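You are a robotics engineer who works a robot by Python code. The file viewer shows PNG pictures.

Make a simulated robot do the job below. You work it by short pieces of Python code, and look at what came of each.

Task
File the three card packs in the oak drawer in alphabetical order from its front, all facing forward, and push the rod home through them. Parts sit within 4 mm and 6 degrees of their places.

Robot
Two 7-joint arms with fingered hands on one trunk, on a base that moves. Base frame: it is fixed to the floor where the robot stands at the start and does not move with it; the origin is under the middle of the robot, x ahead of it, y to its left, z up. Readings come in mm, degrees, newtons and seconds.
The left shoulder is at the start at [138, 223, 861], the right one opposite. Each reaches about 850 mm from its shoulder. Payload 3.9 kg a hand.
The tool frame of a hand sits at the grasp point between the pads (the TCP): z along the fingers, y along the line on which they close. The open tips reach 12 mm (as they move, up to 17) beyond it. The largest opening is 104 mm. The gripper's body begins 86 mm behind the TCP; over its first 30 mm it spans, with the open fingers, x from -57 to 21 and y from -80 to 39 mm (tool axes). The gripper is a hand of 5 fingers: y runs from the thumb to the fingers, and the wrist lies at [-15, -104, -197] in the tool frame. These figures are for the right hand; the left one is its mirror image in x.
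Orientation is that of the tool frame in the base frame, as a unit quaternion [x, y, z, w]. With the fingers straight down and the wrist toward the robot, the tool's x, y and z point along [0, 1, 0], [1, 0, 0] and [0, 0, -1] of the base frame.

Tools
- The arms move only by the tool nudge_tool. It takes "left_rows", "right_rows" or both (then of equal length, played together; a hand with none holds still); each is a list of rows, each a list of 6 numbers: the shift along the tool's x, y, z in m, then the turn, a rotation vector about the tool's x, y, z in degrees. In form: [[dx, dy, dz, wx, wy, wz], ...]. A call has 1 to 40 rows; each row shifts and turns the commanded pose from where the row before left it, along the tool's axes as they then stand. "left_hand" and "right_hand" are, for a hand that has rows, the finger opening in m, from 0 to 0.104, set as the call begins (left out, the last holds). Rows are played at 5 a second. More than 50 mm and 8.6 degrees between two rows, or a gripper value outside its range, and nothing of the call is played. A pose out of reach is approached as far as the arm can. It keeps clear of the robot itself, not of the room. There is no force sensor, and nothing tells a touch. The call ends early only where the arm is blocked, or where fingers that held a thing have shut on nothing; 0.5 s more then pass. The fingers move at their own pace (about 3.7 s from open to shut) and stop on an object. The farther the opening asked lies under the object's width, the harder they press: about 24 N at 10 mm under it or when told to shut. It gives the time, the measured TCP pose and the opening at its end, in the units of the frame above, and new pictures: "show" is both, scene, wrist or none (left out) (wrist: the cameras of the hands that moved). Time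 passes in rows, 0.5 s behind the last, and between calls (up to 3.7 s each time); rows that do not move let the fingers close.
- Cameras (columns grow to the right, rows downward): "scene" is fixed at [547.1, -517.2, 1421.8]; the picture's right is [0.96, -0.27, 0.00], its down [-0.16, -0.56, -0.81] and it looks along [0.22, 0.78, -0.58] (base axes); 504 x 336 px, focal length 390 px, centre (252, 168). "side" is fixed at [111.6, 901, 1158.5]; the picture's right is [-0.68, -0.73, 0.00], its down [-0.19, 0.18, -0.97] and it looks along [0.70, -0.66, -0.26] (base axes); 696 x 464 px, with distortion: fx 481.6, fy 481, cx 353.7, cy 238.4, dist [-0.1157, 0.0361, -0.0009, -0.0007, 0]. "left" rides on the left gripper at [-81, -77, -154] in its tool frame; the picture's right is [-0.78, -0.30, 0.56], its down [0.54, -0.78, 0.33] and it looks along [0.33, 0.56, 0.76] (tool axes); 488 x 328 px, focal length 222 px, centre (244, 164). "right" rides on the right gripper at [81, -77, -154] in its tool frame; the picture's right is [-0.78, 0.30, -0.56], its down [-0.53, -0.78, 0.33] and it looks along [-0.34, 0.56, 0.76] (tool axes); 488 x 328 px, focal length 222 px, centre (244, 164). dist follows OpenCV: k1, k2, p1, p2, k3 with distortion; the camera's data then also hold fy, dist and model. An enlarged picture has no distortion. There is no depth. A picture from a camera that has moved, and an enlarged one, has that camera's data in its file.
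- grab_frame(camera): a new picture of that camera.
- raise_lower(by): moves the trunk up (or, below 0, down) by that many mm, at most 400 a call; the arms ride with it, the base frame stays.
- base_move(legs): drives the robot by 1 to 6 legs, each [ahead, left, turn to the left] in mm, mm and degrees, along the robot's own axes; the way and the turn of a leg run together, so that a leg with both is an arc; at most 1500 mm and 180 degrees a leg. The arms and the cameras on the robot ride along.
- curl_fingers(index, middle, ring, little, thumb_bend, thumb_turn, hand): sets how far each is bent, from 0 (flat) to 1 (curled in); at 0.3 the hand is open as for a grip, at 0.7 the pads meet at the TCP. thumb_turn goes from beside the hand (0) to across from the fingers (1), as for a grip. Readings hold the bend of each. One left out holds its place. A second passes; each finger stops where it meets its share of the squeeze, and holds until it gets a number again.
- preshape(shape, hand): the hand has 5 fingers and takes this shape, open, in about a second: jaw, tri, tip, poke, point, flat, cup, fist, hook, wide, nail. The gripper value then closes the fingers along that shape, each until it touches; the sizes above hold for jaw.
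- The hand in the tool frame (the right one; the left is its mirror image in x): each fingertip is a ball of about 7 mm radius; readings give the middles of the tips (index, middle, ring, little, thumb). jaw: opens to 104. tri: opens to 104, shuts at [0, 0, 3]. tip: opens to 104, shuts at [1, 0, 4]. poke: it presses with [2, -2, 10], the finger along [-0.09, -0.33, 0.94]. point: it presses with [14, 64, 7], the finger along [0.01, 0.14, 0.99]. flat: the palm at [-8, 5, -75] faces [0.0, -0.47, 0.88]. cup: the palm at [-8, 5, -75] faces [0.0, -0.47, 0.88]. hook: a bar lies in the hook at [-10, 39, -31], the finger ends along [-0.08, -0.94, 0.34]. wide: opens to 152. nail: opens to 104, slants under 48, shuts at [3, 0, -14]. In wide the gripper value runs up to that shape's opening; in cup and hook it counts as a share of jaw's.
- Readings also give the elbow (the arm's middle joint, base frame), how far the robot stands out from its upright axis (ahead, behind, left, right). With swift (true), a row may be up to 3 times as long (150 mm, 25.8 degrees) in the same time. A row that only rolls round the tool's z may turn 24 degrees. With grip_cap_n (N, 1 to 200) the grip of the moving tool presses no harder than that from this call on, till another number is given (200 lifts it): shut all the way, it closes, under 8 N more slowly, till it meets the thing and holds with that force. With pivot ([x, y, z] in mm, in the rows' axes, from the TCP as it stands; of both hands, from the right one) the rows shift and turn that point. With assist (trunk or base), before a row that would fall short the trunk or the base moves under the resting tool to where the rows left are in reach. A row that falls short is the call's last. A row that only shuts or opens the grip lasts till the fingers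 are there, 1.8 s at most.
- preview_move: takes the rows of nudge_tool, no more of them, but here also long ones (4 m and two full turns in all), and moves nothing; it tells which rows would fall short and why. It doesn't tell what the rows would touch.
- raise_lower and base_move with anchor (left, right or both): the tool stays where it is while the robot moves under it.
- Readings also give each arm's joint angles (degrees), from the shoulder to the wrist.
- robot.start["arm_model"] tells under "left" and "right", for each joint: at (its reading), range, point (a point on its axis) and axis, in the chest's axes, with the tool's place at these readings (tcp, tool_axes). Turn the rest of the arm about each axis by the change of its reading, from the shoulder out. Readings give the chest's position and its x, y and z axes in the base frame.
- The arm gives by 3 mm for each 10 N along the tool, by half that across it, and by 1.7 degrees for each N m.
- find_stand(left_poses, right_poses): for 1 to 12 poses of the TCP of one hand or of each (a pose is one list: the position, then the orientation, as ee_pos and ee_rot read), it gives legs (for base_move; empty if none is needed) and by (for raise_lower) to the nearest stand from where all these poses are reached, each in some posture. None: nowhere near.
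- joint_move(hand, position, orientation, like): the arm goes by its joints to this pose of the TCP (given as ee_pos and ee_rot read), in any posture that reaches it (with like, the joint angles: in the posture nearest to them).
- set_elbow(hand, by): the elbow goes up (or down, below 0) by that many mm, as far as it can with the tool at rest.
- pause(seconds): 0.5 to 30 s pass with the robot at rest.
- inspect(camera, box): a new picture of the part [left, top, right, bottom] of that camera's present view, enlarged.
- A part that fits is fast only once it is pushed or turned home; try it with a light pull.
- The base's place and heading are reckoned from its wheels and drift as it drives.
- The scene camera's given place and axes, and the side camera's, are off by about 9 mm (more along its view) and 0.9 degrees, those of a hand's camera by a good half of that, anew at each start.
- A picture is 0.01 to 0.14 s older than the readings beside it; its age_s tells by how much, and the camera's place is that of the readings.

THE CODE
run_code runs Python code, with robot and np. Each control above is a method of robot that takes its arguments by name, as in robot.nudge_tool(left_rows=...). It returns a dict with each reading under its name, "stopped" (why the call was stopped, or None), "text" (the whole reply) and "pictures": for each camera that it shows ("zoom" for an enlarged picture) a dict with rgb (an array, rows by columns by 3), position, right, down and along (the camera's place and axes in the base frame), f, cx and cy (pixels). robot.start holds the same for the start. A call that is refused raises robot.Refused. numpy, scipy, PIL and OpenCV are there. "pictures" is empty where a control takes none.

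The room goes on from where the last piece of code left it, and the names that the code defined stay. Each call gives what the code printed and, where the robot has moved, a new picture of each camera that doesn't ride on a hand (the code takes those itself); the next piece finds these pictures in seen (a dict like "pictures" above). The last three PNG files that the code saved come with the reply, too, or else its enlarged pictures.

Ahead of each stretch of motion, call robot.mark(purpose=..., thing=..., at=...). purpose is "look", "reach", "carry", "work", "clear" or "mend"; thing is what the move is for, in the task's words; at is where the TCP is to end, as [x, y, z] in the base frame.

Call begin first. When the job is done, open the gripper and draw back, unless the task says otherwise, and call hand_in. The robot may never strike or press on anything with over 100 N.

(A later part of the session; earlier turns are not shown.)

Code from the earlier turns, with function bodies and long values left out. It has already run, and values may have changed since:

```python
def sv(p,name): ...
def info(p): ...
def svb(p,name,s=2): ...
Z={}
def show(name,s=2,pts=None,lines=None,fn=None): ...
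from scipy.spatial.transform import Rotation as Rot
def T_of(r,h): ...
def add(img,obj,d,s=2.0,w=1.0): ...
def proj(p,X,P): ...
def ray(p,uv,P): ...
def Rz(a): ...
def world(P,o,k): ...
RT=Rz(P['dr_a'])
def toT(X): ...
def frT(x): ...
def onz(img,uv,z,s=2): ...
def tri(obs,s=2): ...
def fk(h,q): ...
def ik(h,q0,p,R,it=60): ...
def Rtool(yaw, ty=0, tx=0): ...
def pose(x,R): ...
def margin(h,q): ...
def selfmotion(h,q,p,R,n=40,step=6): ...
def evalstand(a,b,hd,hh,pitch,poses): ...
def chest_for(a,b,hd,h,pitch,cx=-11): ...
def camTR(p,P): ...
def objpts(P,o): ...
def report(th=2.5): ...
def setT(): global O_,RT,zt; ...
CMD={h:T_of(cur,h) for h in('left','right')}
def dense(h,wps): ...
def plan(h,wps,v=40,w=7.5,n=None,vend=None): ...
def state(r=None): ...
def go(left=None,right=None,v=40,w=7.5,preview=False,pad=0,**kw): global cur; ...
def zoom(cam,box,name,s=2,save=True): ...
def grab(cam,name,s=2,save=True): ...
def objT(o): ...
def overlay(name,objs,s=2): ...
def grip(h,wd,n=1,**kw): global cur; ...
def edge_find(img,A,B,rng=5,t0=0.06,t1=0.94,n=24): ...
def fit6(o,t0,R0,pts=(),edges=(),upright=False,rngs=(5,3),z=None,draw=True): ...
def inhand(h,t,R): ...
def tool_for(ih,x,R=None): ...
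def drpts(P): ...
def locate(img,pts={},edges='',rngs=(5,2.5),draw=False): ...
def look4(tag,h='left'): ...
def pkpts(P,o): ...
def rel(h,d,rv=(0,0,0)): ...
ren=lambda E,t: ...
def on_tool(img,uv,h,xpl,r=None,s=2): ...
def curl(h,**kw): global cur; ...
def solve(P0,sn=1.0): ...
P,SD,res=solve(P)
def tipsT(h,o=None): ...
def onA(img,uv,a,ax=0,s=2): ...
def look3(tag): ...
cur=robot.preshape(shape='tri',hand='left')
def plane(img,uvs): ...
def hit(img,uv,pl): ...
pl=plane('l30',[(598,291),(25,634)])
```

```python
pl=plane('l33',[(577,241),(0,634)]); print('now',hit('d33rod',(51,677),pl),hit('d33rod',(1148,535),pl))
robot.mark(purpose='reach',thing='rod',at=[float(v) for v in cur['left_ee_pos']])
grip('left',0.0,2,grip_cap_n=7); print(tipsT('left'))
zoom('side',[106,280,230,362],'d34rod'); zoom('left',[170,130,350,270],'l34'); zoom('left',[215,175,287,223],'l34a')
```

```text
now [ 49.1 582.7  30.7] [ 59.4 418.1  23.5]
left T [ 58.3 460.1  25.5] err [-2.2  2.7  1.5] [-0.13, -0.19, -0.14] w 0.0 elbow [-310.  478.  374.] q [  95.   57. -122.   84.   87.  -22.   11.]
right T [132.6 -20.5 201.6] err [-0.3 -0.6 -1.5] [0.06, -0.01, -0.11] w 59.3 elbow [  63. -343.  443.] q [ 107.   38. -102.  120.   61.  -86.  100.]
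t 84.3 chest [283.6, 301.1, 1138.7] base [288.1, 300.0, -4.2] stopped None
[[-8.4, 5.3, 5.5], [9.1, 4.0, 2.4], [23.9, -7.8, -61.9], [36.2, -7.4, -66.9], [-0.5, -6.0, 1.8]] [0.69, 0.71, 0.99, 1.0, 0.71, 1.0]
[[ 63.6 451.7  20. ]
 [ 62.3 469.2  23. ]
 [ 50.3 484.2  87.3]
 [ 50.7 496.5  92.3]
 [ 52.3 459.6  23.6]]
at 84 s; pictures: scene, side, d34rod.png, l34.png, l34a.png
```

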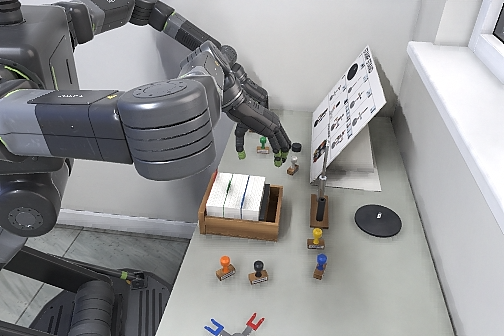

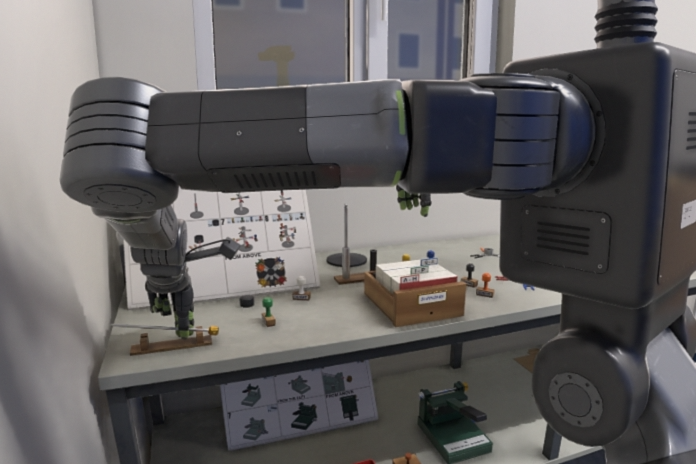

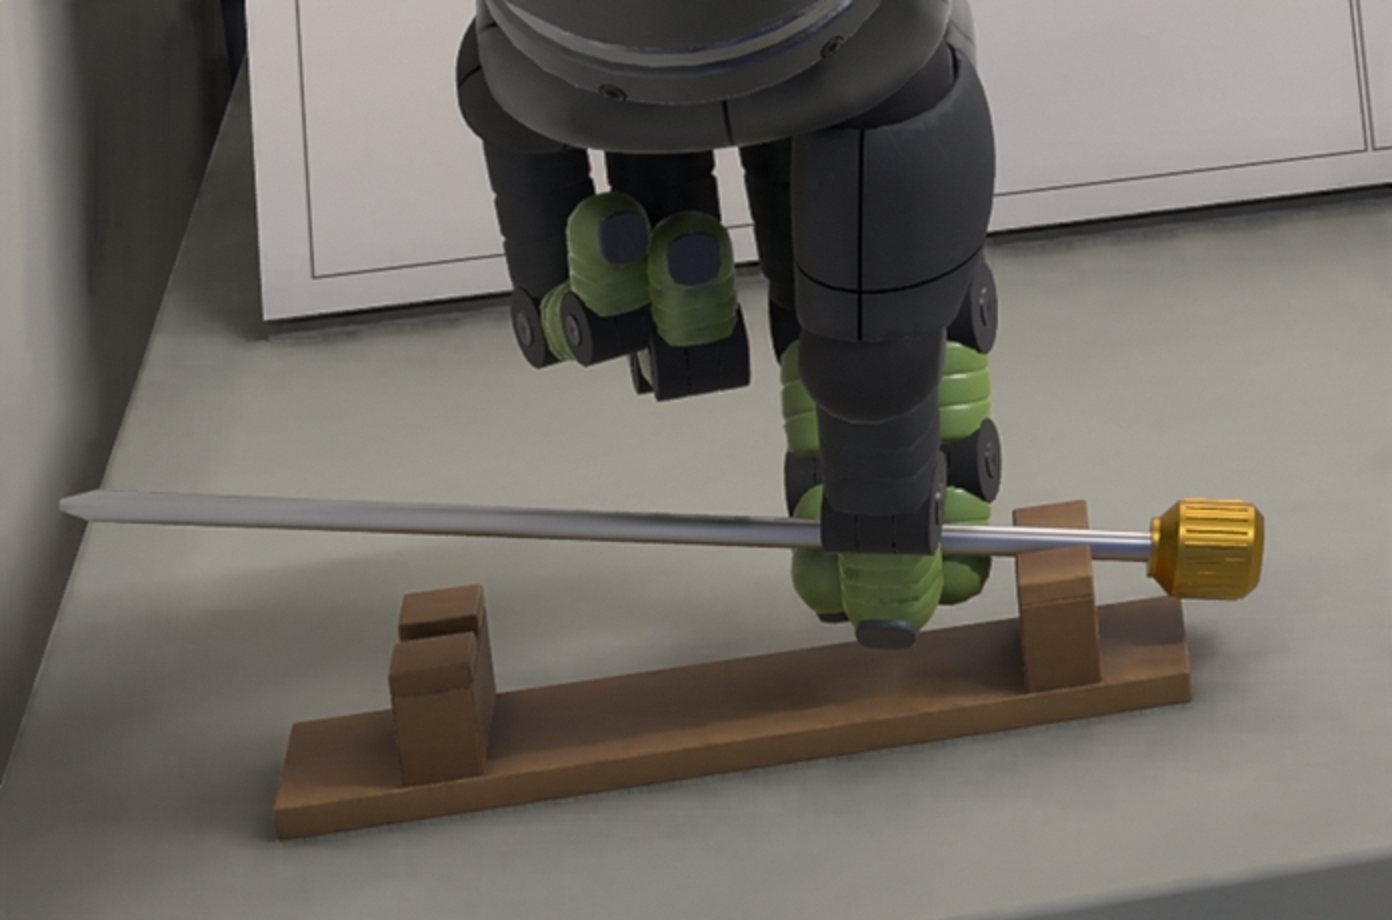

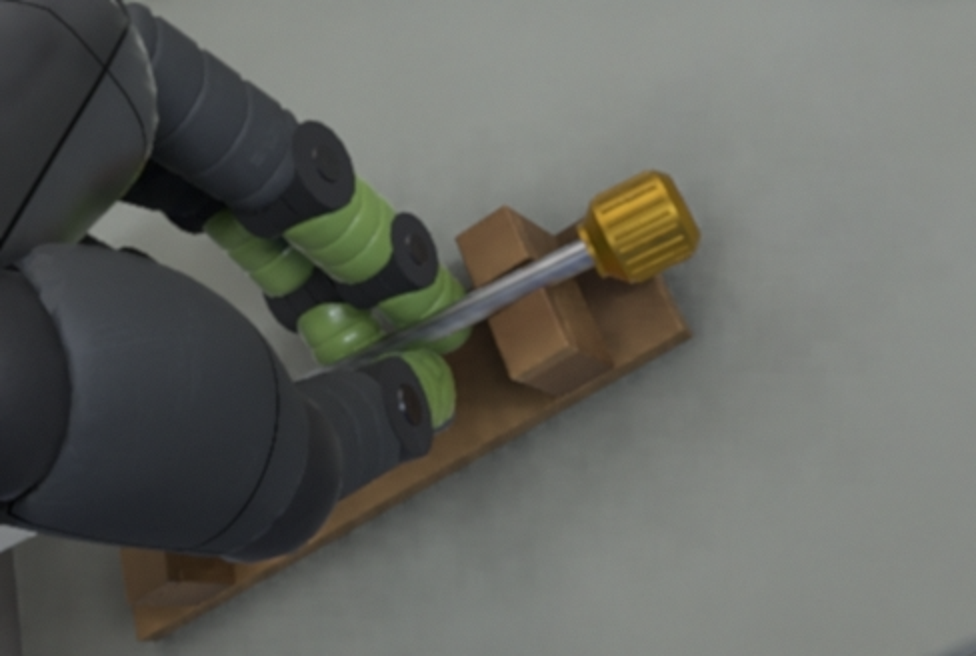

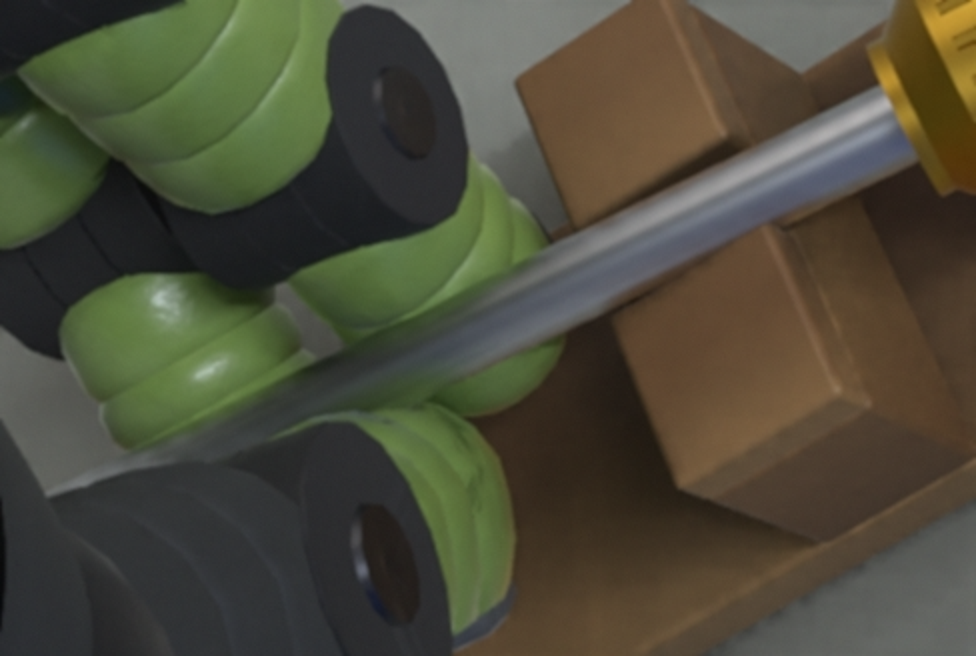

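```python
pl=plane(None,[('l34a',(900,124)),('l34a',(575,279)),('l34',(0,537))]); A_=hit('d34rod',(60,505),pl); B_=hit('d34rod',(1151,546),pl); print(A_,B_)
X,e=tri([('d34rod',(1017,557)),('l34',(511,378))]); print('post corner',toT(X),e)
u=(A_-B_)/np.linalg.norm(A_-B_)
for x in tipsT('left')[[0,1,4]]:
    v=B_+u*((x-B_)@u)-x; print(v,np.linalg.norm(v))
```

```text
[ 60.1 579.9  54.6] [ 56.9 417.8  22.6]
post corner [ 40.8 438.5  31.3] [0.5, 0.5]
[-6.  -1.7  9. ] 10.905033887780512
[-4.4 -1.8  9.3] 10.470147452038267
[ 5.5 -1.5  6.9] 8.932143839989456
at 84 s; pictures: none, as the robot has not moved
```

```python
robot.mark(purpose='mend',thing='rod',at=[float(v) for v in frT([58,408.3,27])])
go(left=[rel('left',[0,0,-3.5])],v=1.5)
grip('left',0.03,1,grip_cap_n=200)
e=np.array([-2.2,2.5,1.0]); Rk=CMD['left'][1]
go(left=[(frT(np.array([58.3,457,43])-e),Rk),(frT(np.array([58.3,432,51])-e),Rk),(frT(np.array([58.3,408.5,42])-e),Rk)],v=20,left_hand=0.036)
zoom('side',[106,280,230,362],'d35rod'); zoom('left',[150,150,330,280],'l35')
```

```text
5 rows
left T [ 58.2 459.9  21.6] err [-2.3  2.5  1.1] [-0.13, -0.19, -0.14] w 0.0 elbow [-310.  476.  378.] q [  94.   57. -122.   83.   87.  -22.   11.]
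right T [132.5 -20.5 201.6] err [-0.4 -0.6 -1.5] [0.06, -0.01, -0.11] w 59.3 elbow [  63. -343.  443.] q [ 107.   38. -102.  120.   61.  -86.  100.]
t 85.4 chest [283.6, 301.1, 1138.7] base [288.1, 300.0, -4.2] stopped None
left T [ 57.9 459.7  21.6] err [-2.6  2.3  1.1] [-0.03, -0.25, -0.3] w 31.6 elbow [-310.  476.  378.] q [  94.   57. -122.   83.   87.  -22.   11.]
right T [132.4 -20.5 201.6] err [-0.5 -0.5 -1.5] [0.06, -0.01, -0.11] w 59.3 elbow [  63. -343.  443.] q [ 107.   38. -102.  120.   61.  -86.  100.]
t 87.1 chest [283.4, 301.1, 1138.7] base [288.1, 300.0, -4.2] stopped None
[[-8.8, 21.4, 3.7], [8.2, 22.0, 4.3], [25.2, -6.8, -56.0], [35.9, -8.4, -62.2], [-0.3, -23.1, 2.2]] [0.58, 0.59, 0.95, 0.96, 0.57, 1.0]
6 rows
left T [ 59.  406.7  41.7] err [-1.5  0.7  0.7] [-0.03, -0.25, -0.3] w 36.9 elbow [-312.  480.  381.] q [  96.   58. -120.   94.   68.  -28.   32.]
right T [132.5 -20.6 201.7] err [-0.4 -0.7 -1.4] [0.06, -0.01, -0.11] w 59.3 elbow [  65. -343.  443.] q [ 108.   38. -102.  120.   61.  -86.   99.]
t 88.7 chest [283.0, 300.6, 1137.9] base [288.1, 300.0, -4.2] stopped None
at 89 s; pictures: scene, side, d35rod.png, l35.png
```

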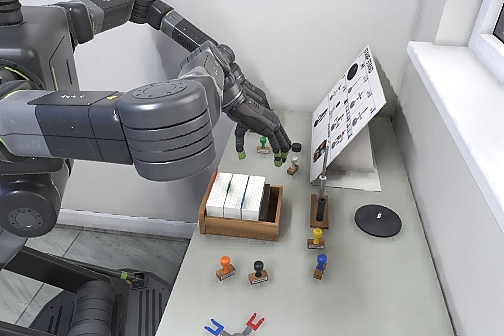

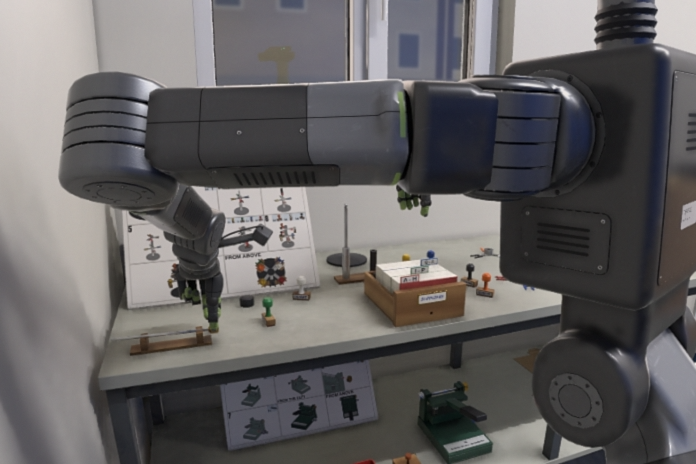

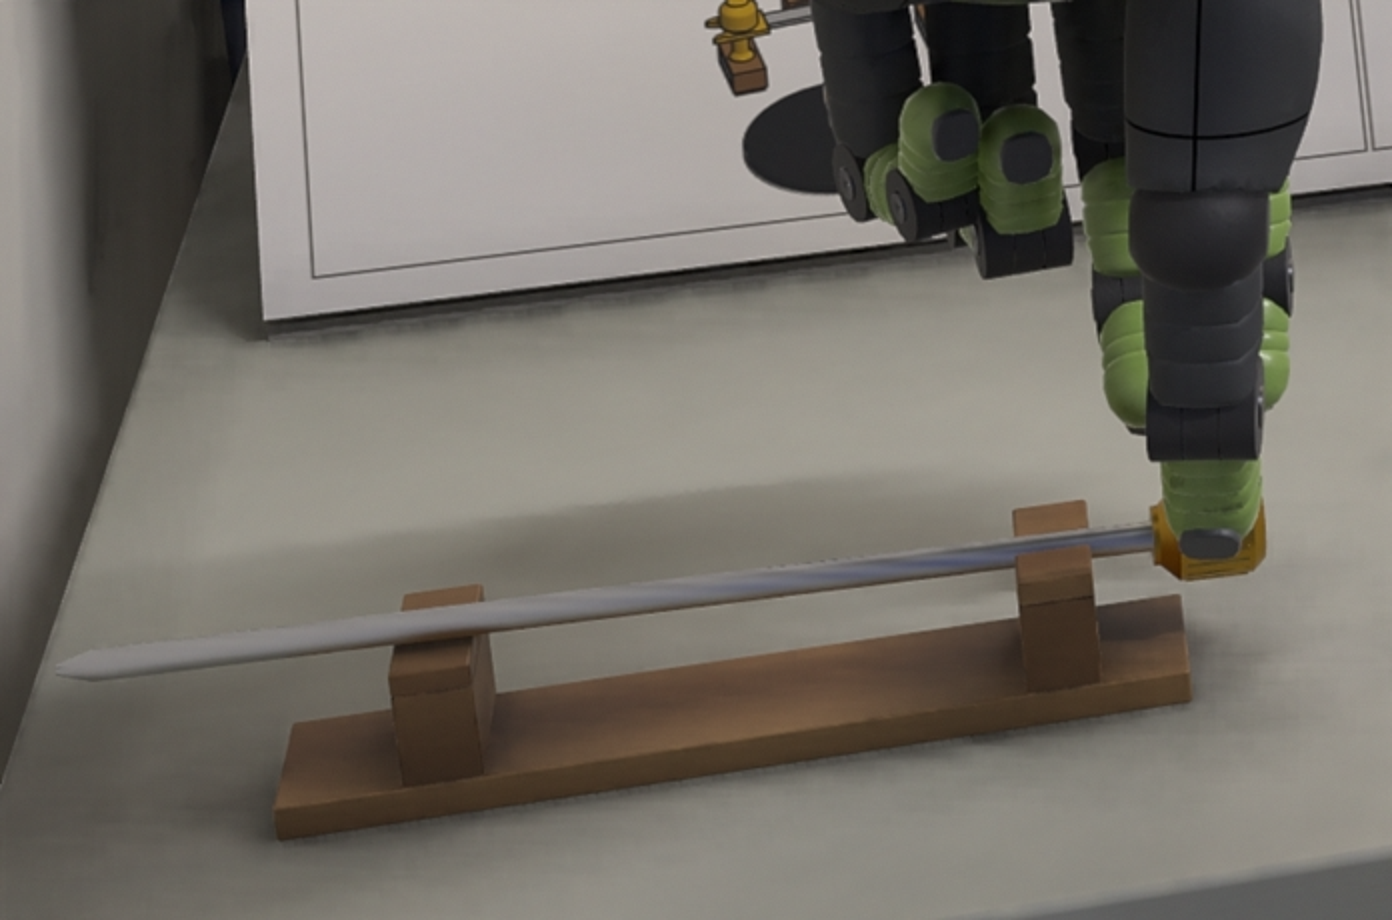

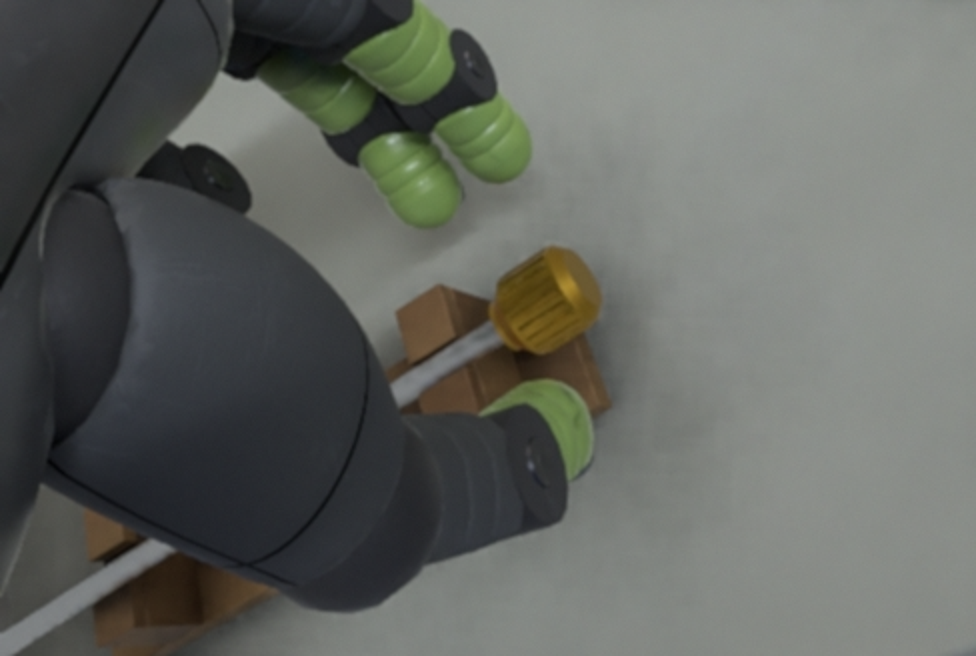

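```python
pl=plane('l35',[(497,334),(0,645)]); A_=hit('d35rod',(55,670),pl); B_=hit('d35rod',(1154,536),pl); print(A_,B_)
X,e_=tri([('d35rod',(1017,557)),('l35',(424,420))]); 
u=(A_-B_)/np.linalg.norm(A_-B_); K=B_-u*9.8; print('knob',K,u)
X,e_=tri([('d35rod',(1214,528)),('l35',(548,301))]); print('knob tri',toT(X),e_)
K=(K+toT(X))/2
tgtK=np.array([K[0]+0.3,K[1]-0.2,K[2]+2.3]); print(tgtK)
e=toT(cur['left_ee_pos'])-toT(CMD['left'][0])
robot.mark(purpose='reach',thing='rod',at=[float(v) for v in frT(tgtK)])
if abs(tgtK[2]-26.5)<2 and abs(tgtK[1]-407.5)<3:
    go(left=[(frT(tgtK-e),Rk)],v=8,left_hand=0.026); print(tipsT('left'))
zoom('side',[180,305,240,345],'d36a'); zoom('left',[215,165,305,225],'l36a')
```

```text
[ 52.2 582.6  30.4] [ 57.6 417.2  24. ]
knob [ 57.9 407.4  23.6] [-0.  1.  0.]
knob tri [ 57.8 407.6  24. ] [0.3, 0.3]
[ 58.1 407.3  26.1]
4 rows
left T [ 57.7 408.6  26.8] err [-2.   2.   1.3] [0.0, -0.41, -0.3] w 24.9 elbow [-306.  479.  371.] q [  94.   57. -119.   93.   67.  -26.   32.]
right T [132.4 -20.6 201.7] err [-0.5 -0.7 -1.4] [0.06, -0.01, -0.11] w 59.3 elbow [  65. -343.  443.] q [ 108.   38. -102.  120.   61.  -86.   99.]
t 89.8 chest [283.0, 300.7, 1137.9] base [288.1, 300.0, -4.2] stopped None
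[[ 78.  399.   23.1]
 [ 77.9 417.2  23.6]
 [ 50.6 433.5  82.2]
 [ 49.  444.6  88.9]
 [ 36.6 408.5  23.1]]
at 90 s; pictures: scene, side, d36a.png, l36a.png
```

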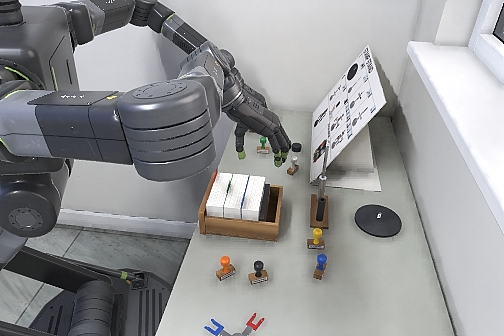

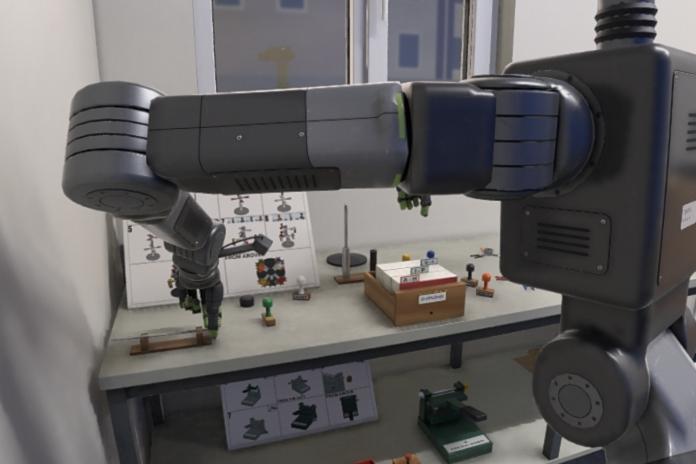

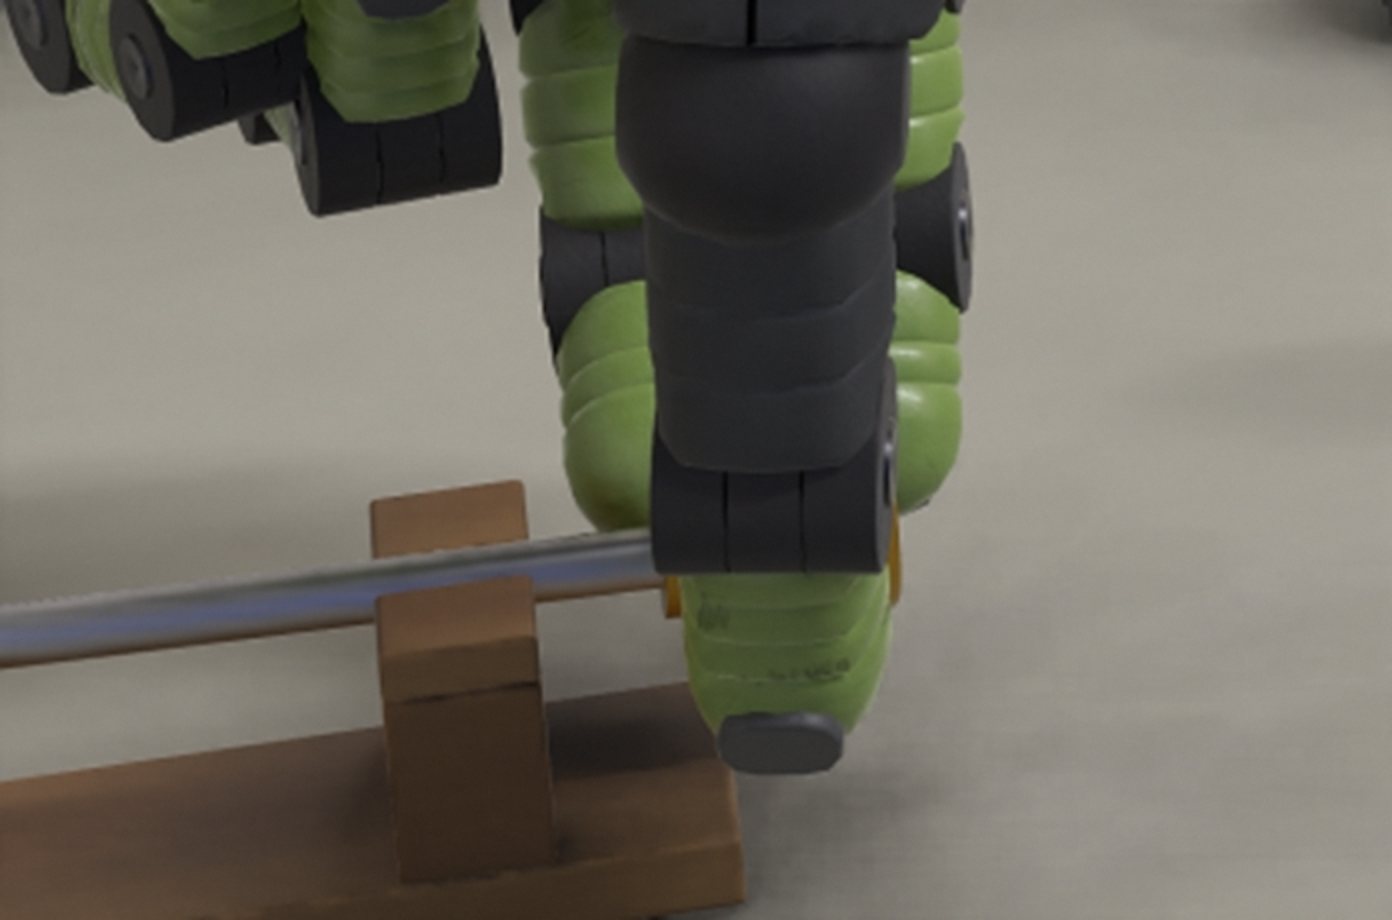

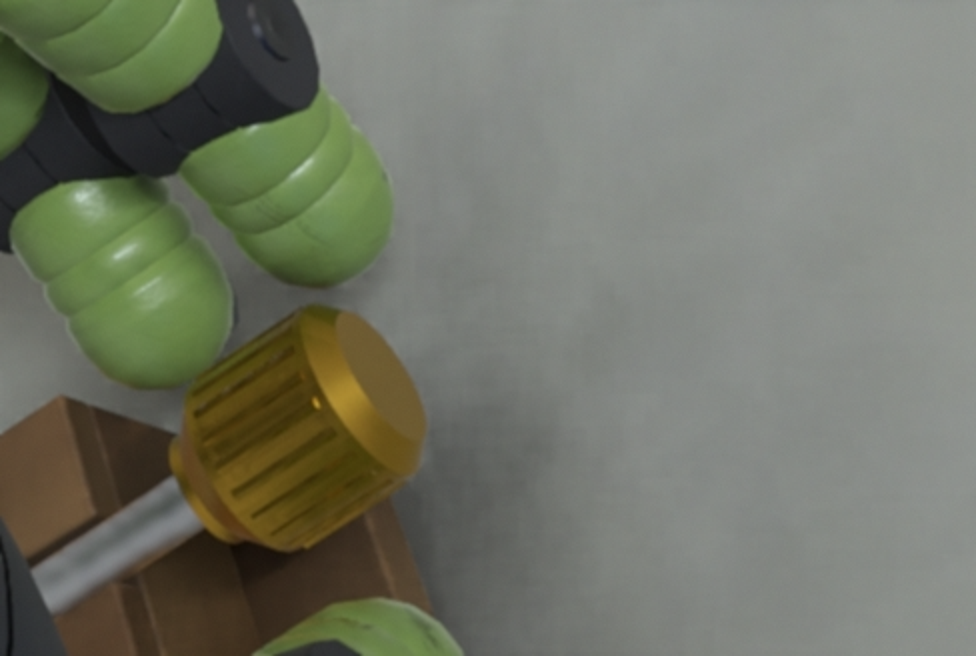

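```python
for n,o in [('middle',[('d36a',(646,450)),('l36a',(153,311))]),('index',[('d36a',(880,432)),('l36a',(316,210))]),('collar',[('d36a',(668,558)),('l36a',(199,497))])]:
    X,e_=tri(o); print(n,toT(X),e_)
grip('left',0.003,2,grip_cap_n=18); print(tipsT('left'))
zoom('side',[112,280,236,362],'d37rod'); zoom('left',[200,165,290,225],'l37a'); zoom('left',[150,150,330,280],'l37',save=False)
```

```text
middle [ 75.  417.5  25.3] [0.5, 0.5]
index [ 74.5 399.4  24.6] [0.0, 0.0]
collar [ 57.1 417.6  24.7] [0.7, 0.7]
left T [ 58.5 408.8  26.9] err [-1.2  2.1  1.4] [0.0, -0.41, -0.3] w 9.2 elbow [-309.  477.  372.] q [  94.   57. -119.   93.   67.  -26.   33.]
right T [132.7 -20.7 201.6] err [-0.3 -0.8 -1.5] [0.06, -0.01, -0.11] w 59.3 elbow [  65. -343.  443.] q [ 108.   38. -102.  120.   61.  -86.  100.]
t 91.5 chest [283.4, 300.5, 1137.9] base [288.1, 300.0, -4.2] stopped None
[[-9.9, 11.0, 4.3], [9.4, 11.8, 4.4], [24.3, -7.8, -62.5], [35.8, -6.9, -67.4], [0.6, -11.6, 1.8]] [0.66, 0.66, 1.0, 1.0, 0.66, 1.0]
[[ 69.5 398.8  22.6]
 [ 70.4 418.1  22.5]
 [ 50.4 433.1  89.3]
 [ 51.3 444.6  94.2]
 [ 46.9 409.4  25. ]]
at 92 s; pictures: scene, side, d37rod.png, l37a.png
```

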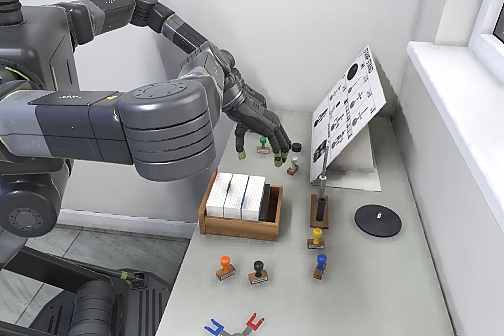

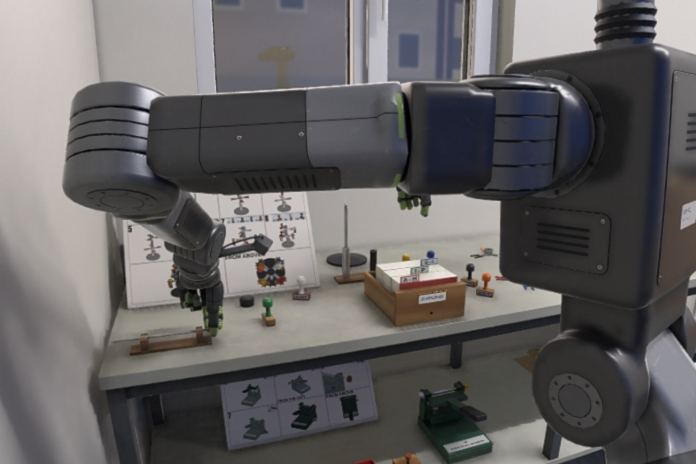

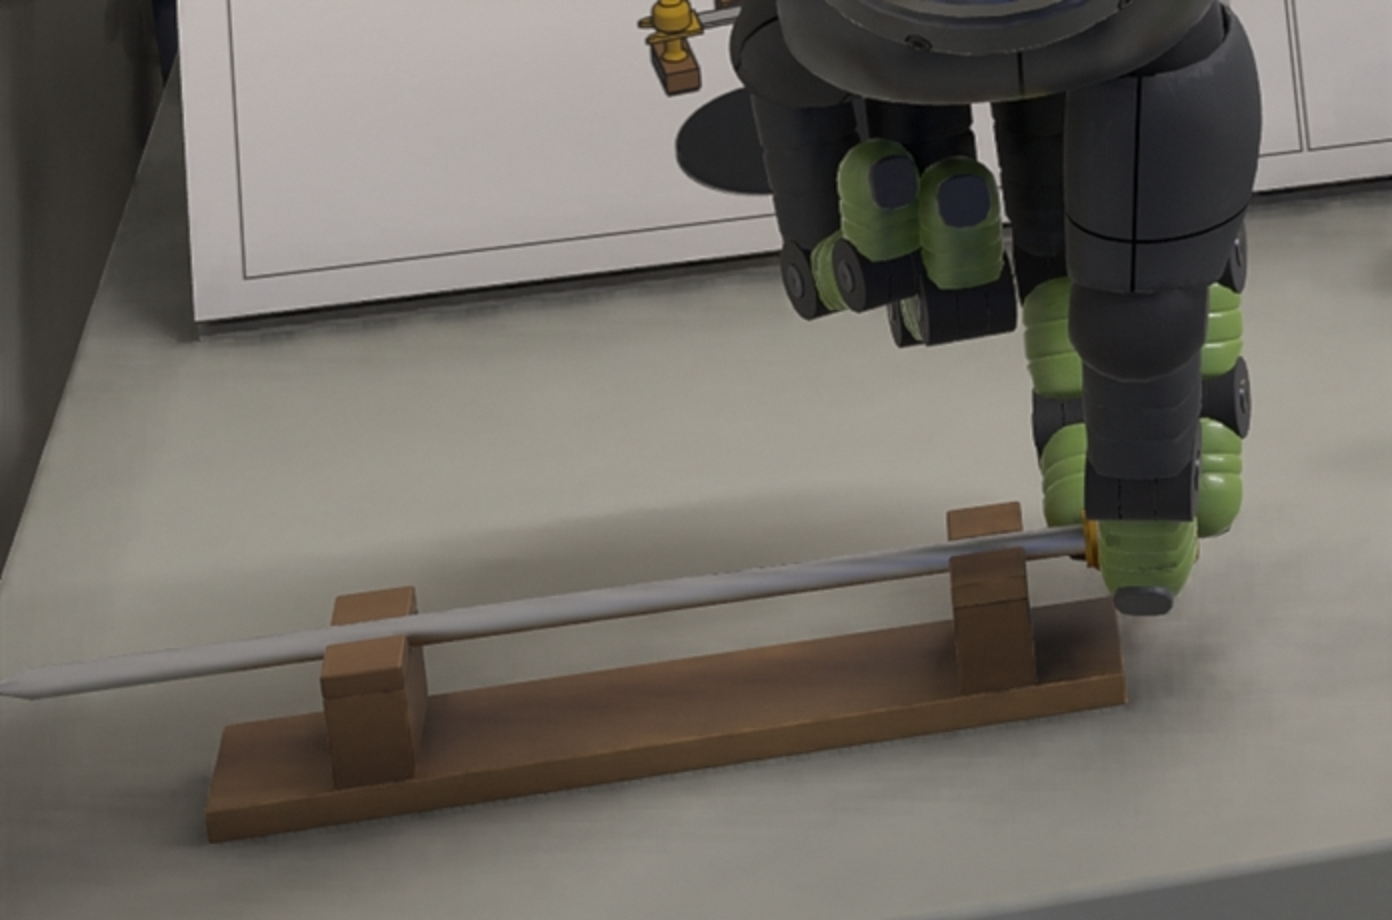

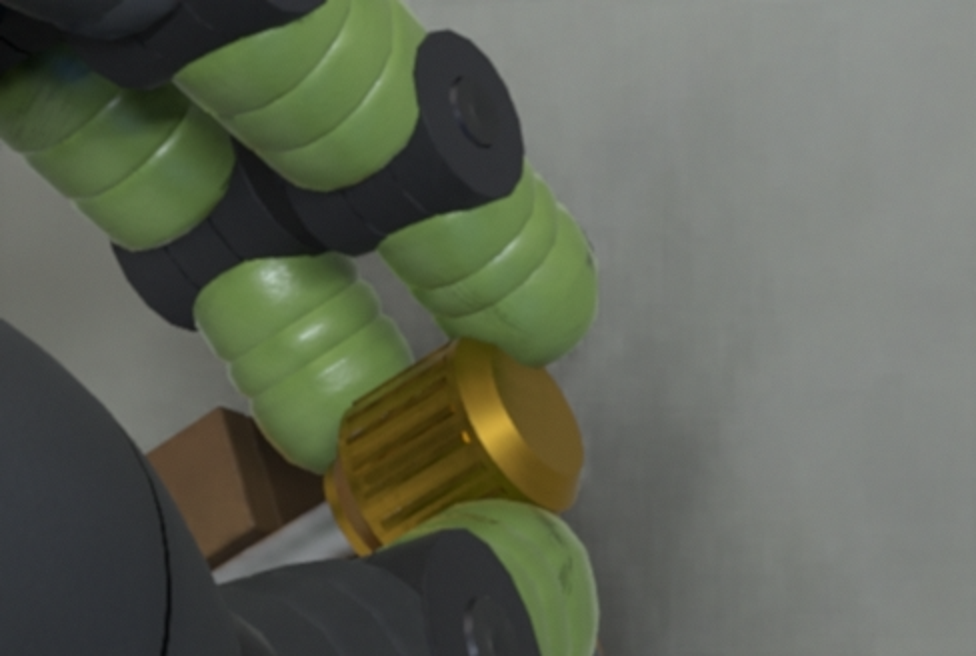

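```python
robot.mark(purpose='carry',thing='rod',at=[float(v) for v in frT([-196,0,23])])
go(left=[rel('left',[0,0,20])],v=7)
print(cur['left_fingertips'])
zoom('side',[104,274,236,362],'d38rod'); zoom('left',[200,165,290,225],'l38a'); zoom('left',[130,150,330,280],'l38')
```

```text
5 rows
left T [ 58.3 409.4  47.1] err [-1.4  2.8  1.6] [-0.03, -0.25, -0.3] w 8.9 elbow [-314.  478.  380.] q [  96.   58. -119.   94.   69.  -28.   31.]
right T [132.5 -20.5 201.6] err [-0.4 -0.6 -1.5] [0.06, -0.01, -0.11] w 59.3 elbow [  65. -343.  443.] q [ 108.   38. -102.  120.   61.  -86.   99.]
t 92.9 chest [283.0, 300.7, 1137.9] base [288.1, 300.0, -4.2] stopped None
[[-9.2, 11.1, 5.2], [7.7, 12.3, 4.4], [24.9, -4.2, -65.8], [37.1, -6.2, -70.0], [-0.1, -14.0, 3.6]]
at 93 s; pictures: scene, side, d38rod.png, l38a.png, l38.png
```

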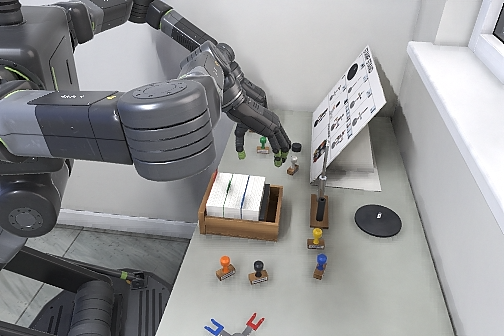

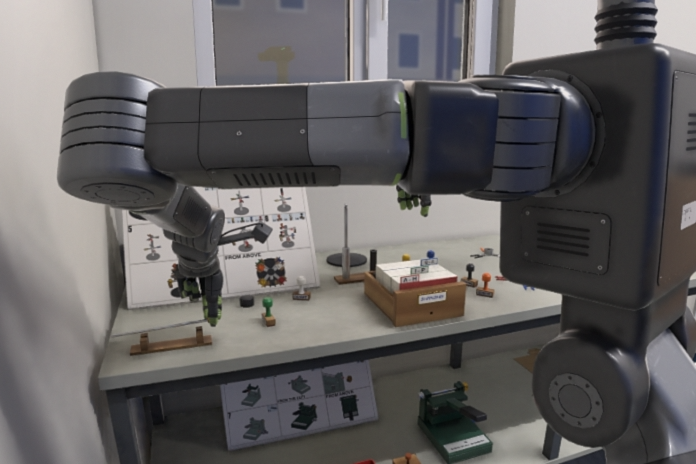

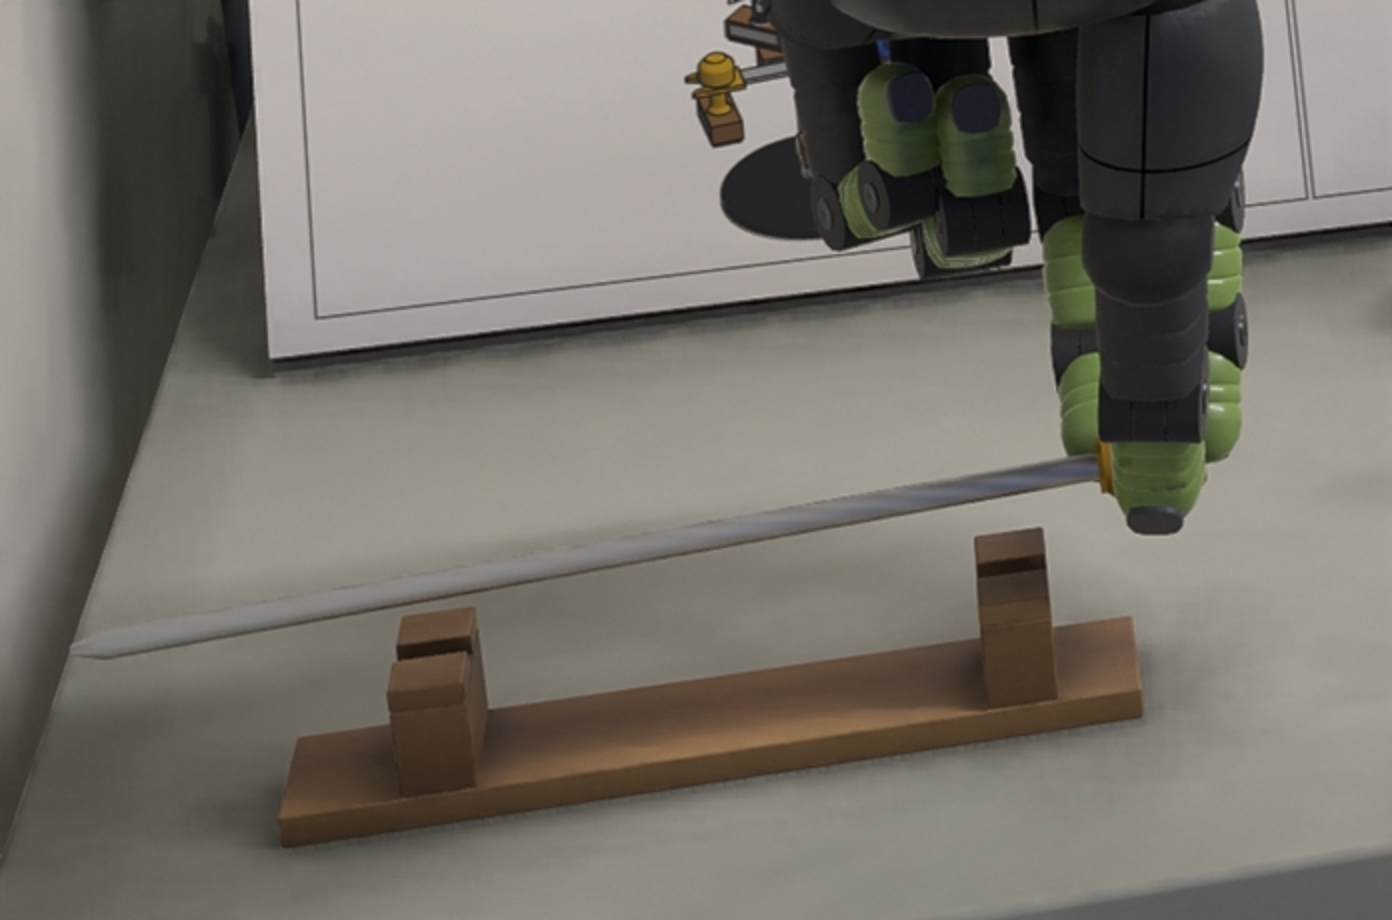

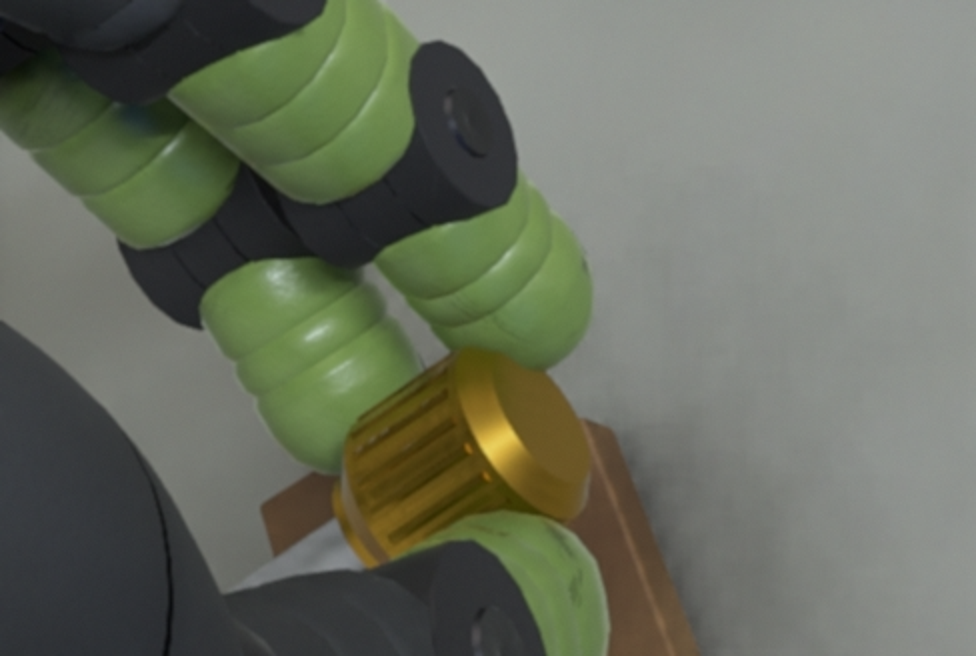

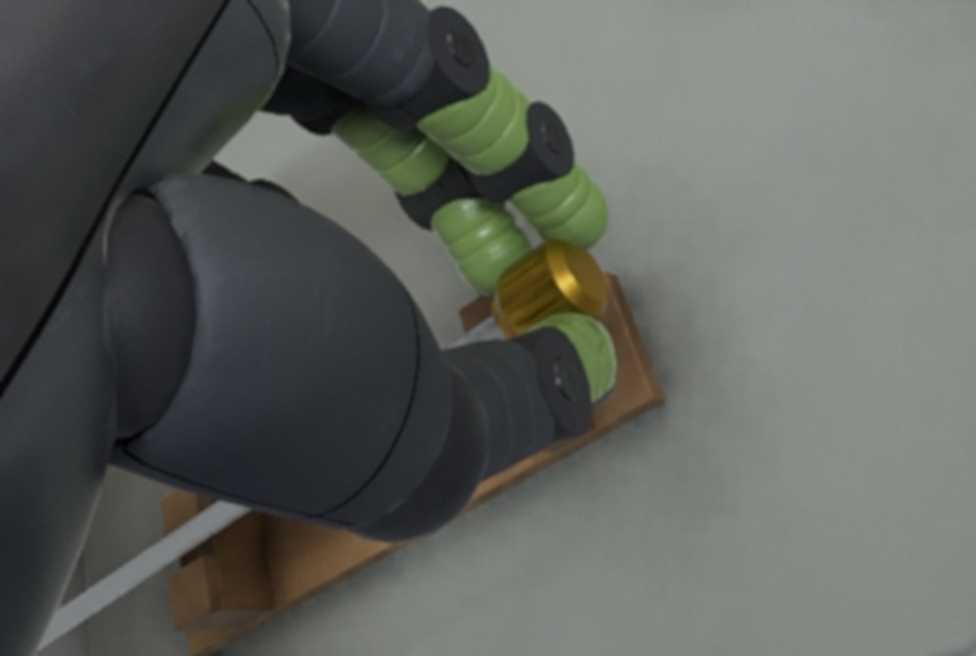

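```python
pl=plane(None,[('l38a',(362,521)),('l38',(228,508)),('l38',(50,632))]); A_=hit('d38rod',(70,651),pl); B_=hit('d38rod',(1101,468),pl); print(A_,B_,np.linalg.norm(A_-B_))
def rod_ih(A_,B_):
    p,R=CMD['left']; u=RT@(A_-B_); return R.T@(frT(A_)-p),R.T@u/np.linalg.norm(u)
def rod_tool(ih,tip,R0,u=(1,0,0)):
    u=RT@np.array(u,float); u/=np.linalg.norm(u); v=R0@ih[1]; ax=np.cross(v,u)
    R=Rot.from_rotvec(ax/max(np.linalg.norm(ax),1e-9)*np.arctan2(np.linalg.norm(ax),v@u)).as_matrix()@R0
    return frT(tip)-R@ih[0],R
RIH=rod_ih(A_,B_); print(RIH[0],RIH[1].round(3).tolist())
pre=rod_tool(RIH,[-24,0,20.1],Rtool(-90)); print(toT(pre[0]))
w1=(frT([20,290,110]),Rtool(-35))
go(left=[rel('left',[0,-8,35]),w1,(frT([-130,130,90]),Rtool(-75)),pre],preview=True)
tc=np.array(cur['chest position']); Rc=np.array(cur['chest axes']).T
q,e1,e2,pts=ik('left',cur['left_joint angles'],(pre[0]-tc)@Rc,Rc.T@pre[1]); print(q,e1,e2,toT(tc+Rc@pts[3]))
print('cam in chest',(pre[0]+pre[1]@[-81,-77,-154]-tc)@Rc,'wrist',(pre[0]+pre[1]@[15,-104,-197]-tc)@Rc)
DF2=zoom('side',[400,0,696,464],'DF2'); 
```

```text
[ 50.9 581.9  37.6] [ 56.6 416.8  42.6] 165.27748596221542
[175.3  -8.8   7.9] [0.999, -0.035, 0.03]
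[-199.7   -2.7   22.6]
18 rows; PREVIEW ONLY: every row is in reach
left fingertips at the last pose, as now bent (base frame): [[439.0, 286.0, 768.0], [454.0, 278.0, 770.0], [474.0, 285.0, 840.0], [485.0, 282.0, 845.0], [458.0, 305.0, 771.0]]
[  84.4   26.9 -122.1  135.8   49.1  -35.7    8.9] 7.947399642727977e-06 3.0855563714264213e-06 [-169.7  385.9  322.9]
cam in chest [ 134.6  103.4 -202.7] wrist [ 229.    93.3 -149.9]
at 93 s; pictures: scene, side, DF2.png
```

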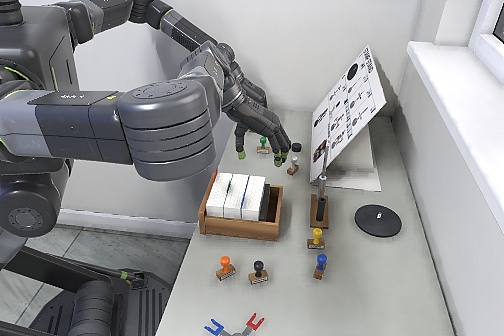

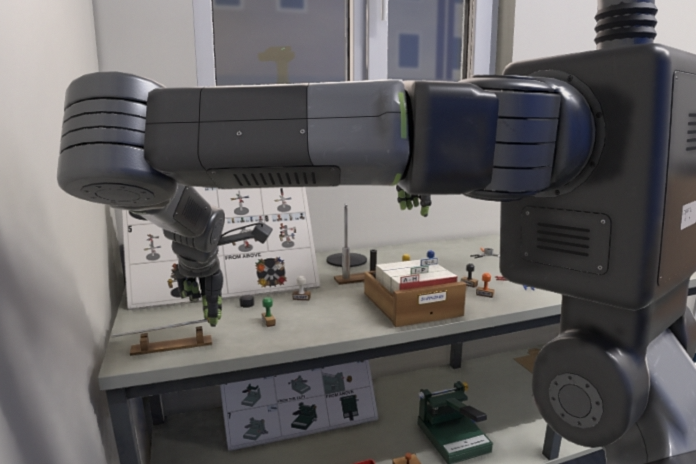

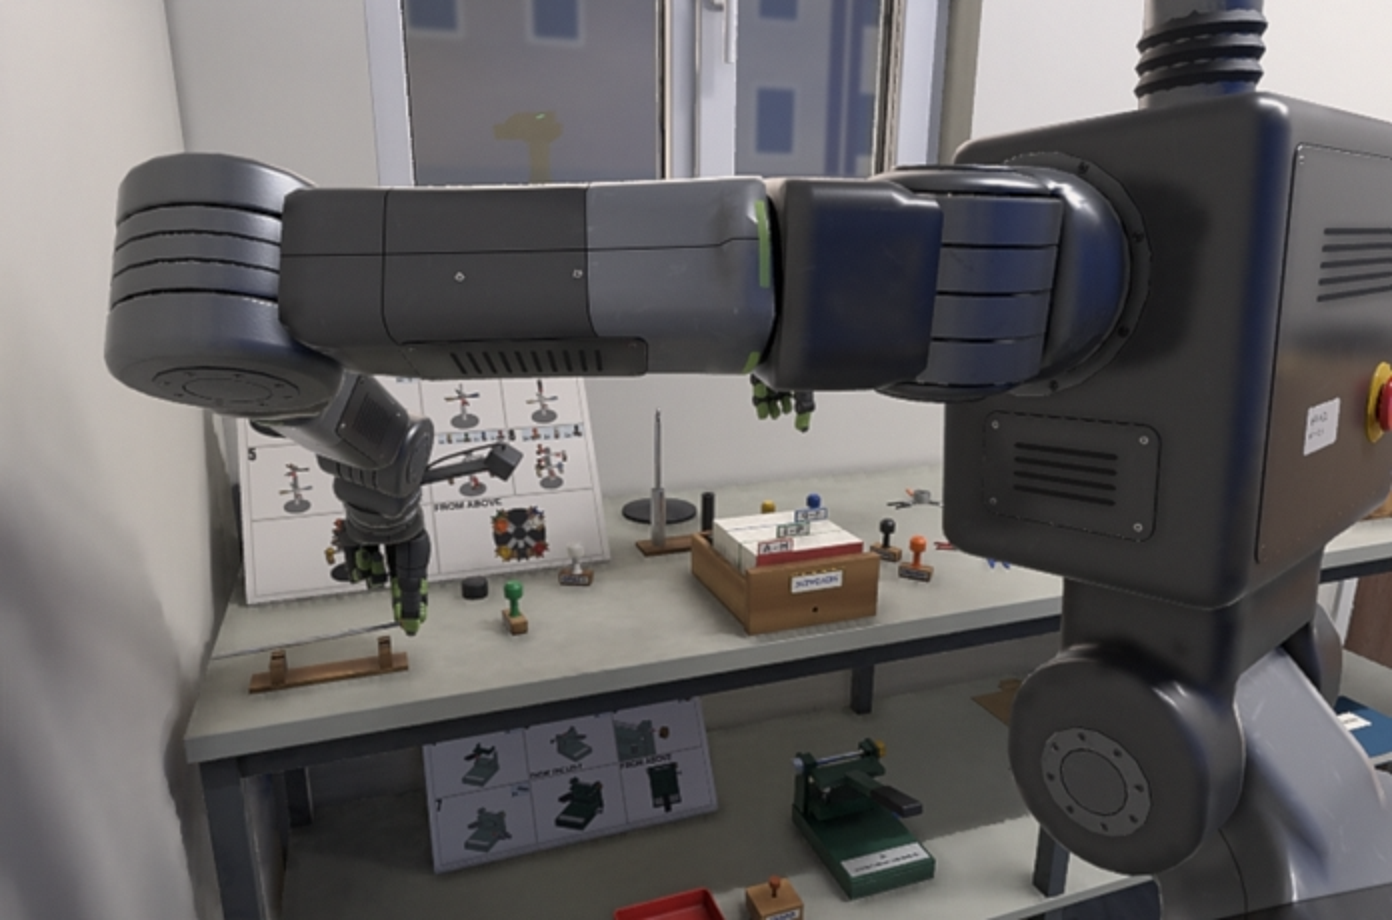

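```python
for uv in [(945,530),(955,150),(1230,605)]:
    t,d=ray(Z['DF2'],np.array(uv)/2,P); t=(t-tc)@Rc; d=d@Rc; print('chest corner',t+d*(150-t[1])/d[1])
go(left=[rel('left',[0,-8,35]),(frT([15,235,85]),Rtool(-50,1.7))],v=30,w=6)
print(cur['left_fingertips'])
zoom('left',[200,165,290,225],'l39a'); zoom('left',[130,150,330,280],'l39')
```

```text
chest corner [  83.3  150.  -147. ]
chest corner [ 81.7 150.   70.8]
chest corner [ -72.   150.  -153.5]
12 rows
left T [ 13.3 236.   84.5] err [-1.7  1.  -0.5] [0.23, -0.17, -0.12] w 8.9 elbow [-291.  467.  394.] q [  99.   54. -115.  109.   98.  -33.  -23.]
right T [131.4 -20.8 200.9] err [-1.5 -0.9 -2.2] [0.06, -0.01, -0.11] w 59.3 elbow [  62. -342.  443.] q [ 107.   38. -102.  120.   60.  -86.  100.]
t 96.4 chest [283.7, 300.0, 1138.9] base [288.1, 300.0, -4.2] stopped None
[[-9.2, 11.1, 5.2], [9.2, 11.7, 5.0], [24.9, -4.2, -65.8], [37.1, -6.2, -70.0], [-0.1, -14.0, 3.6]]
at 96 s; pictures: scene, side, l39a.png, l39.png
```

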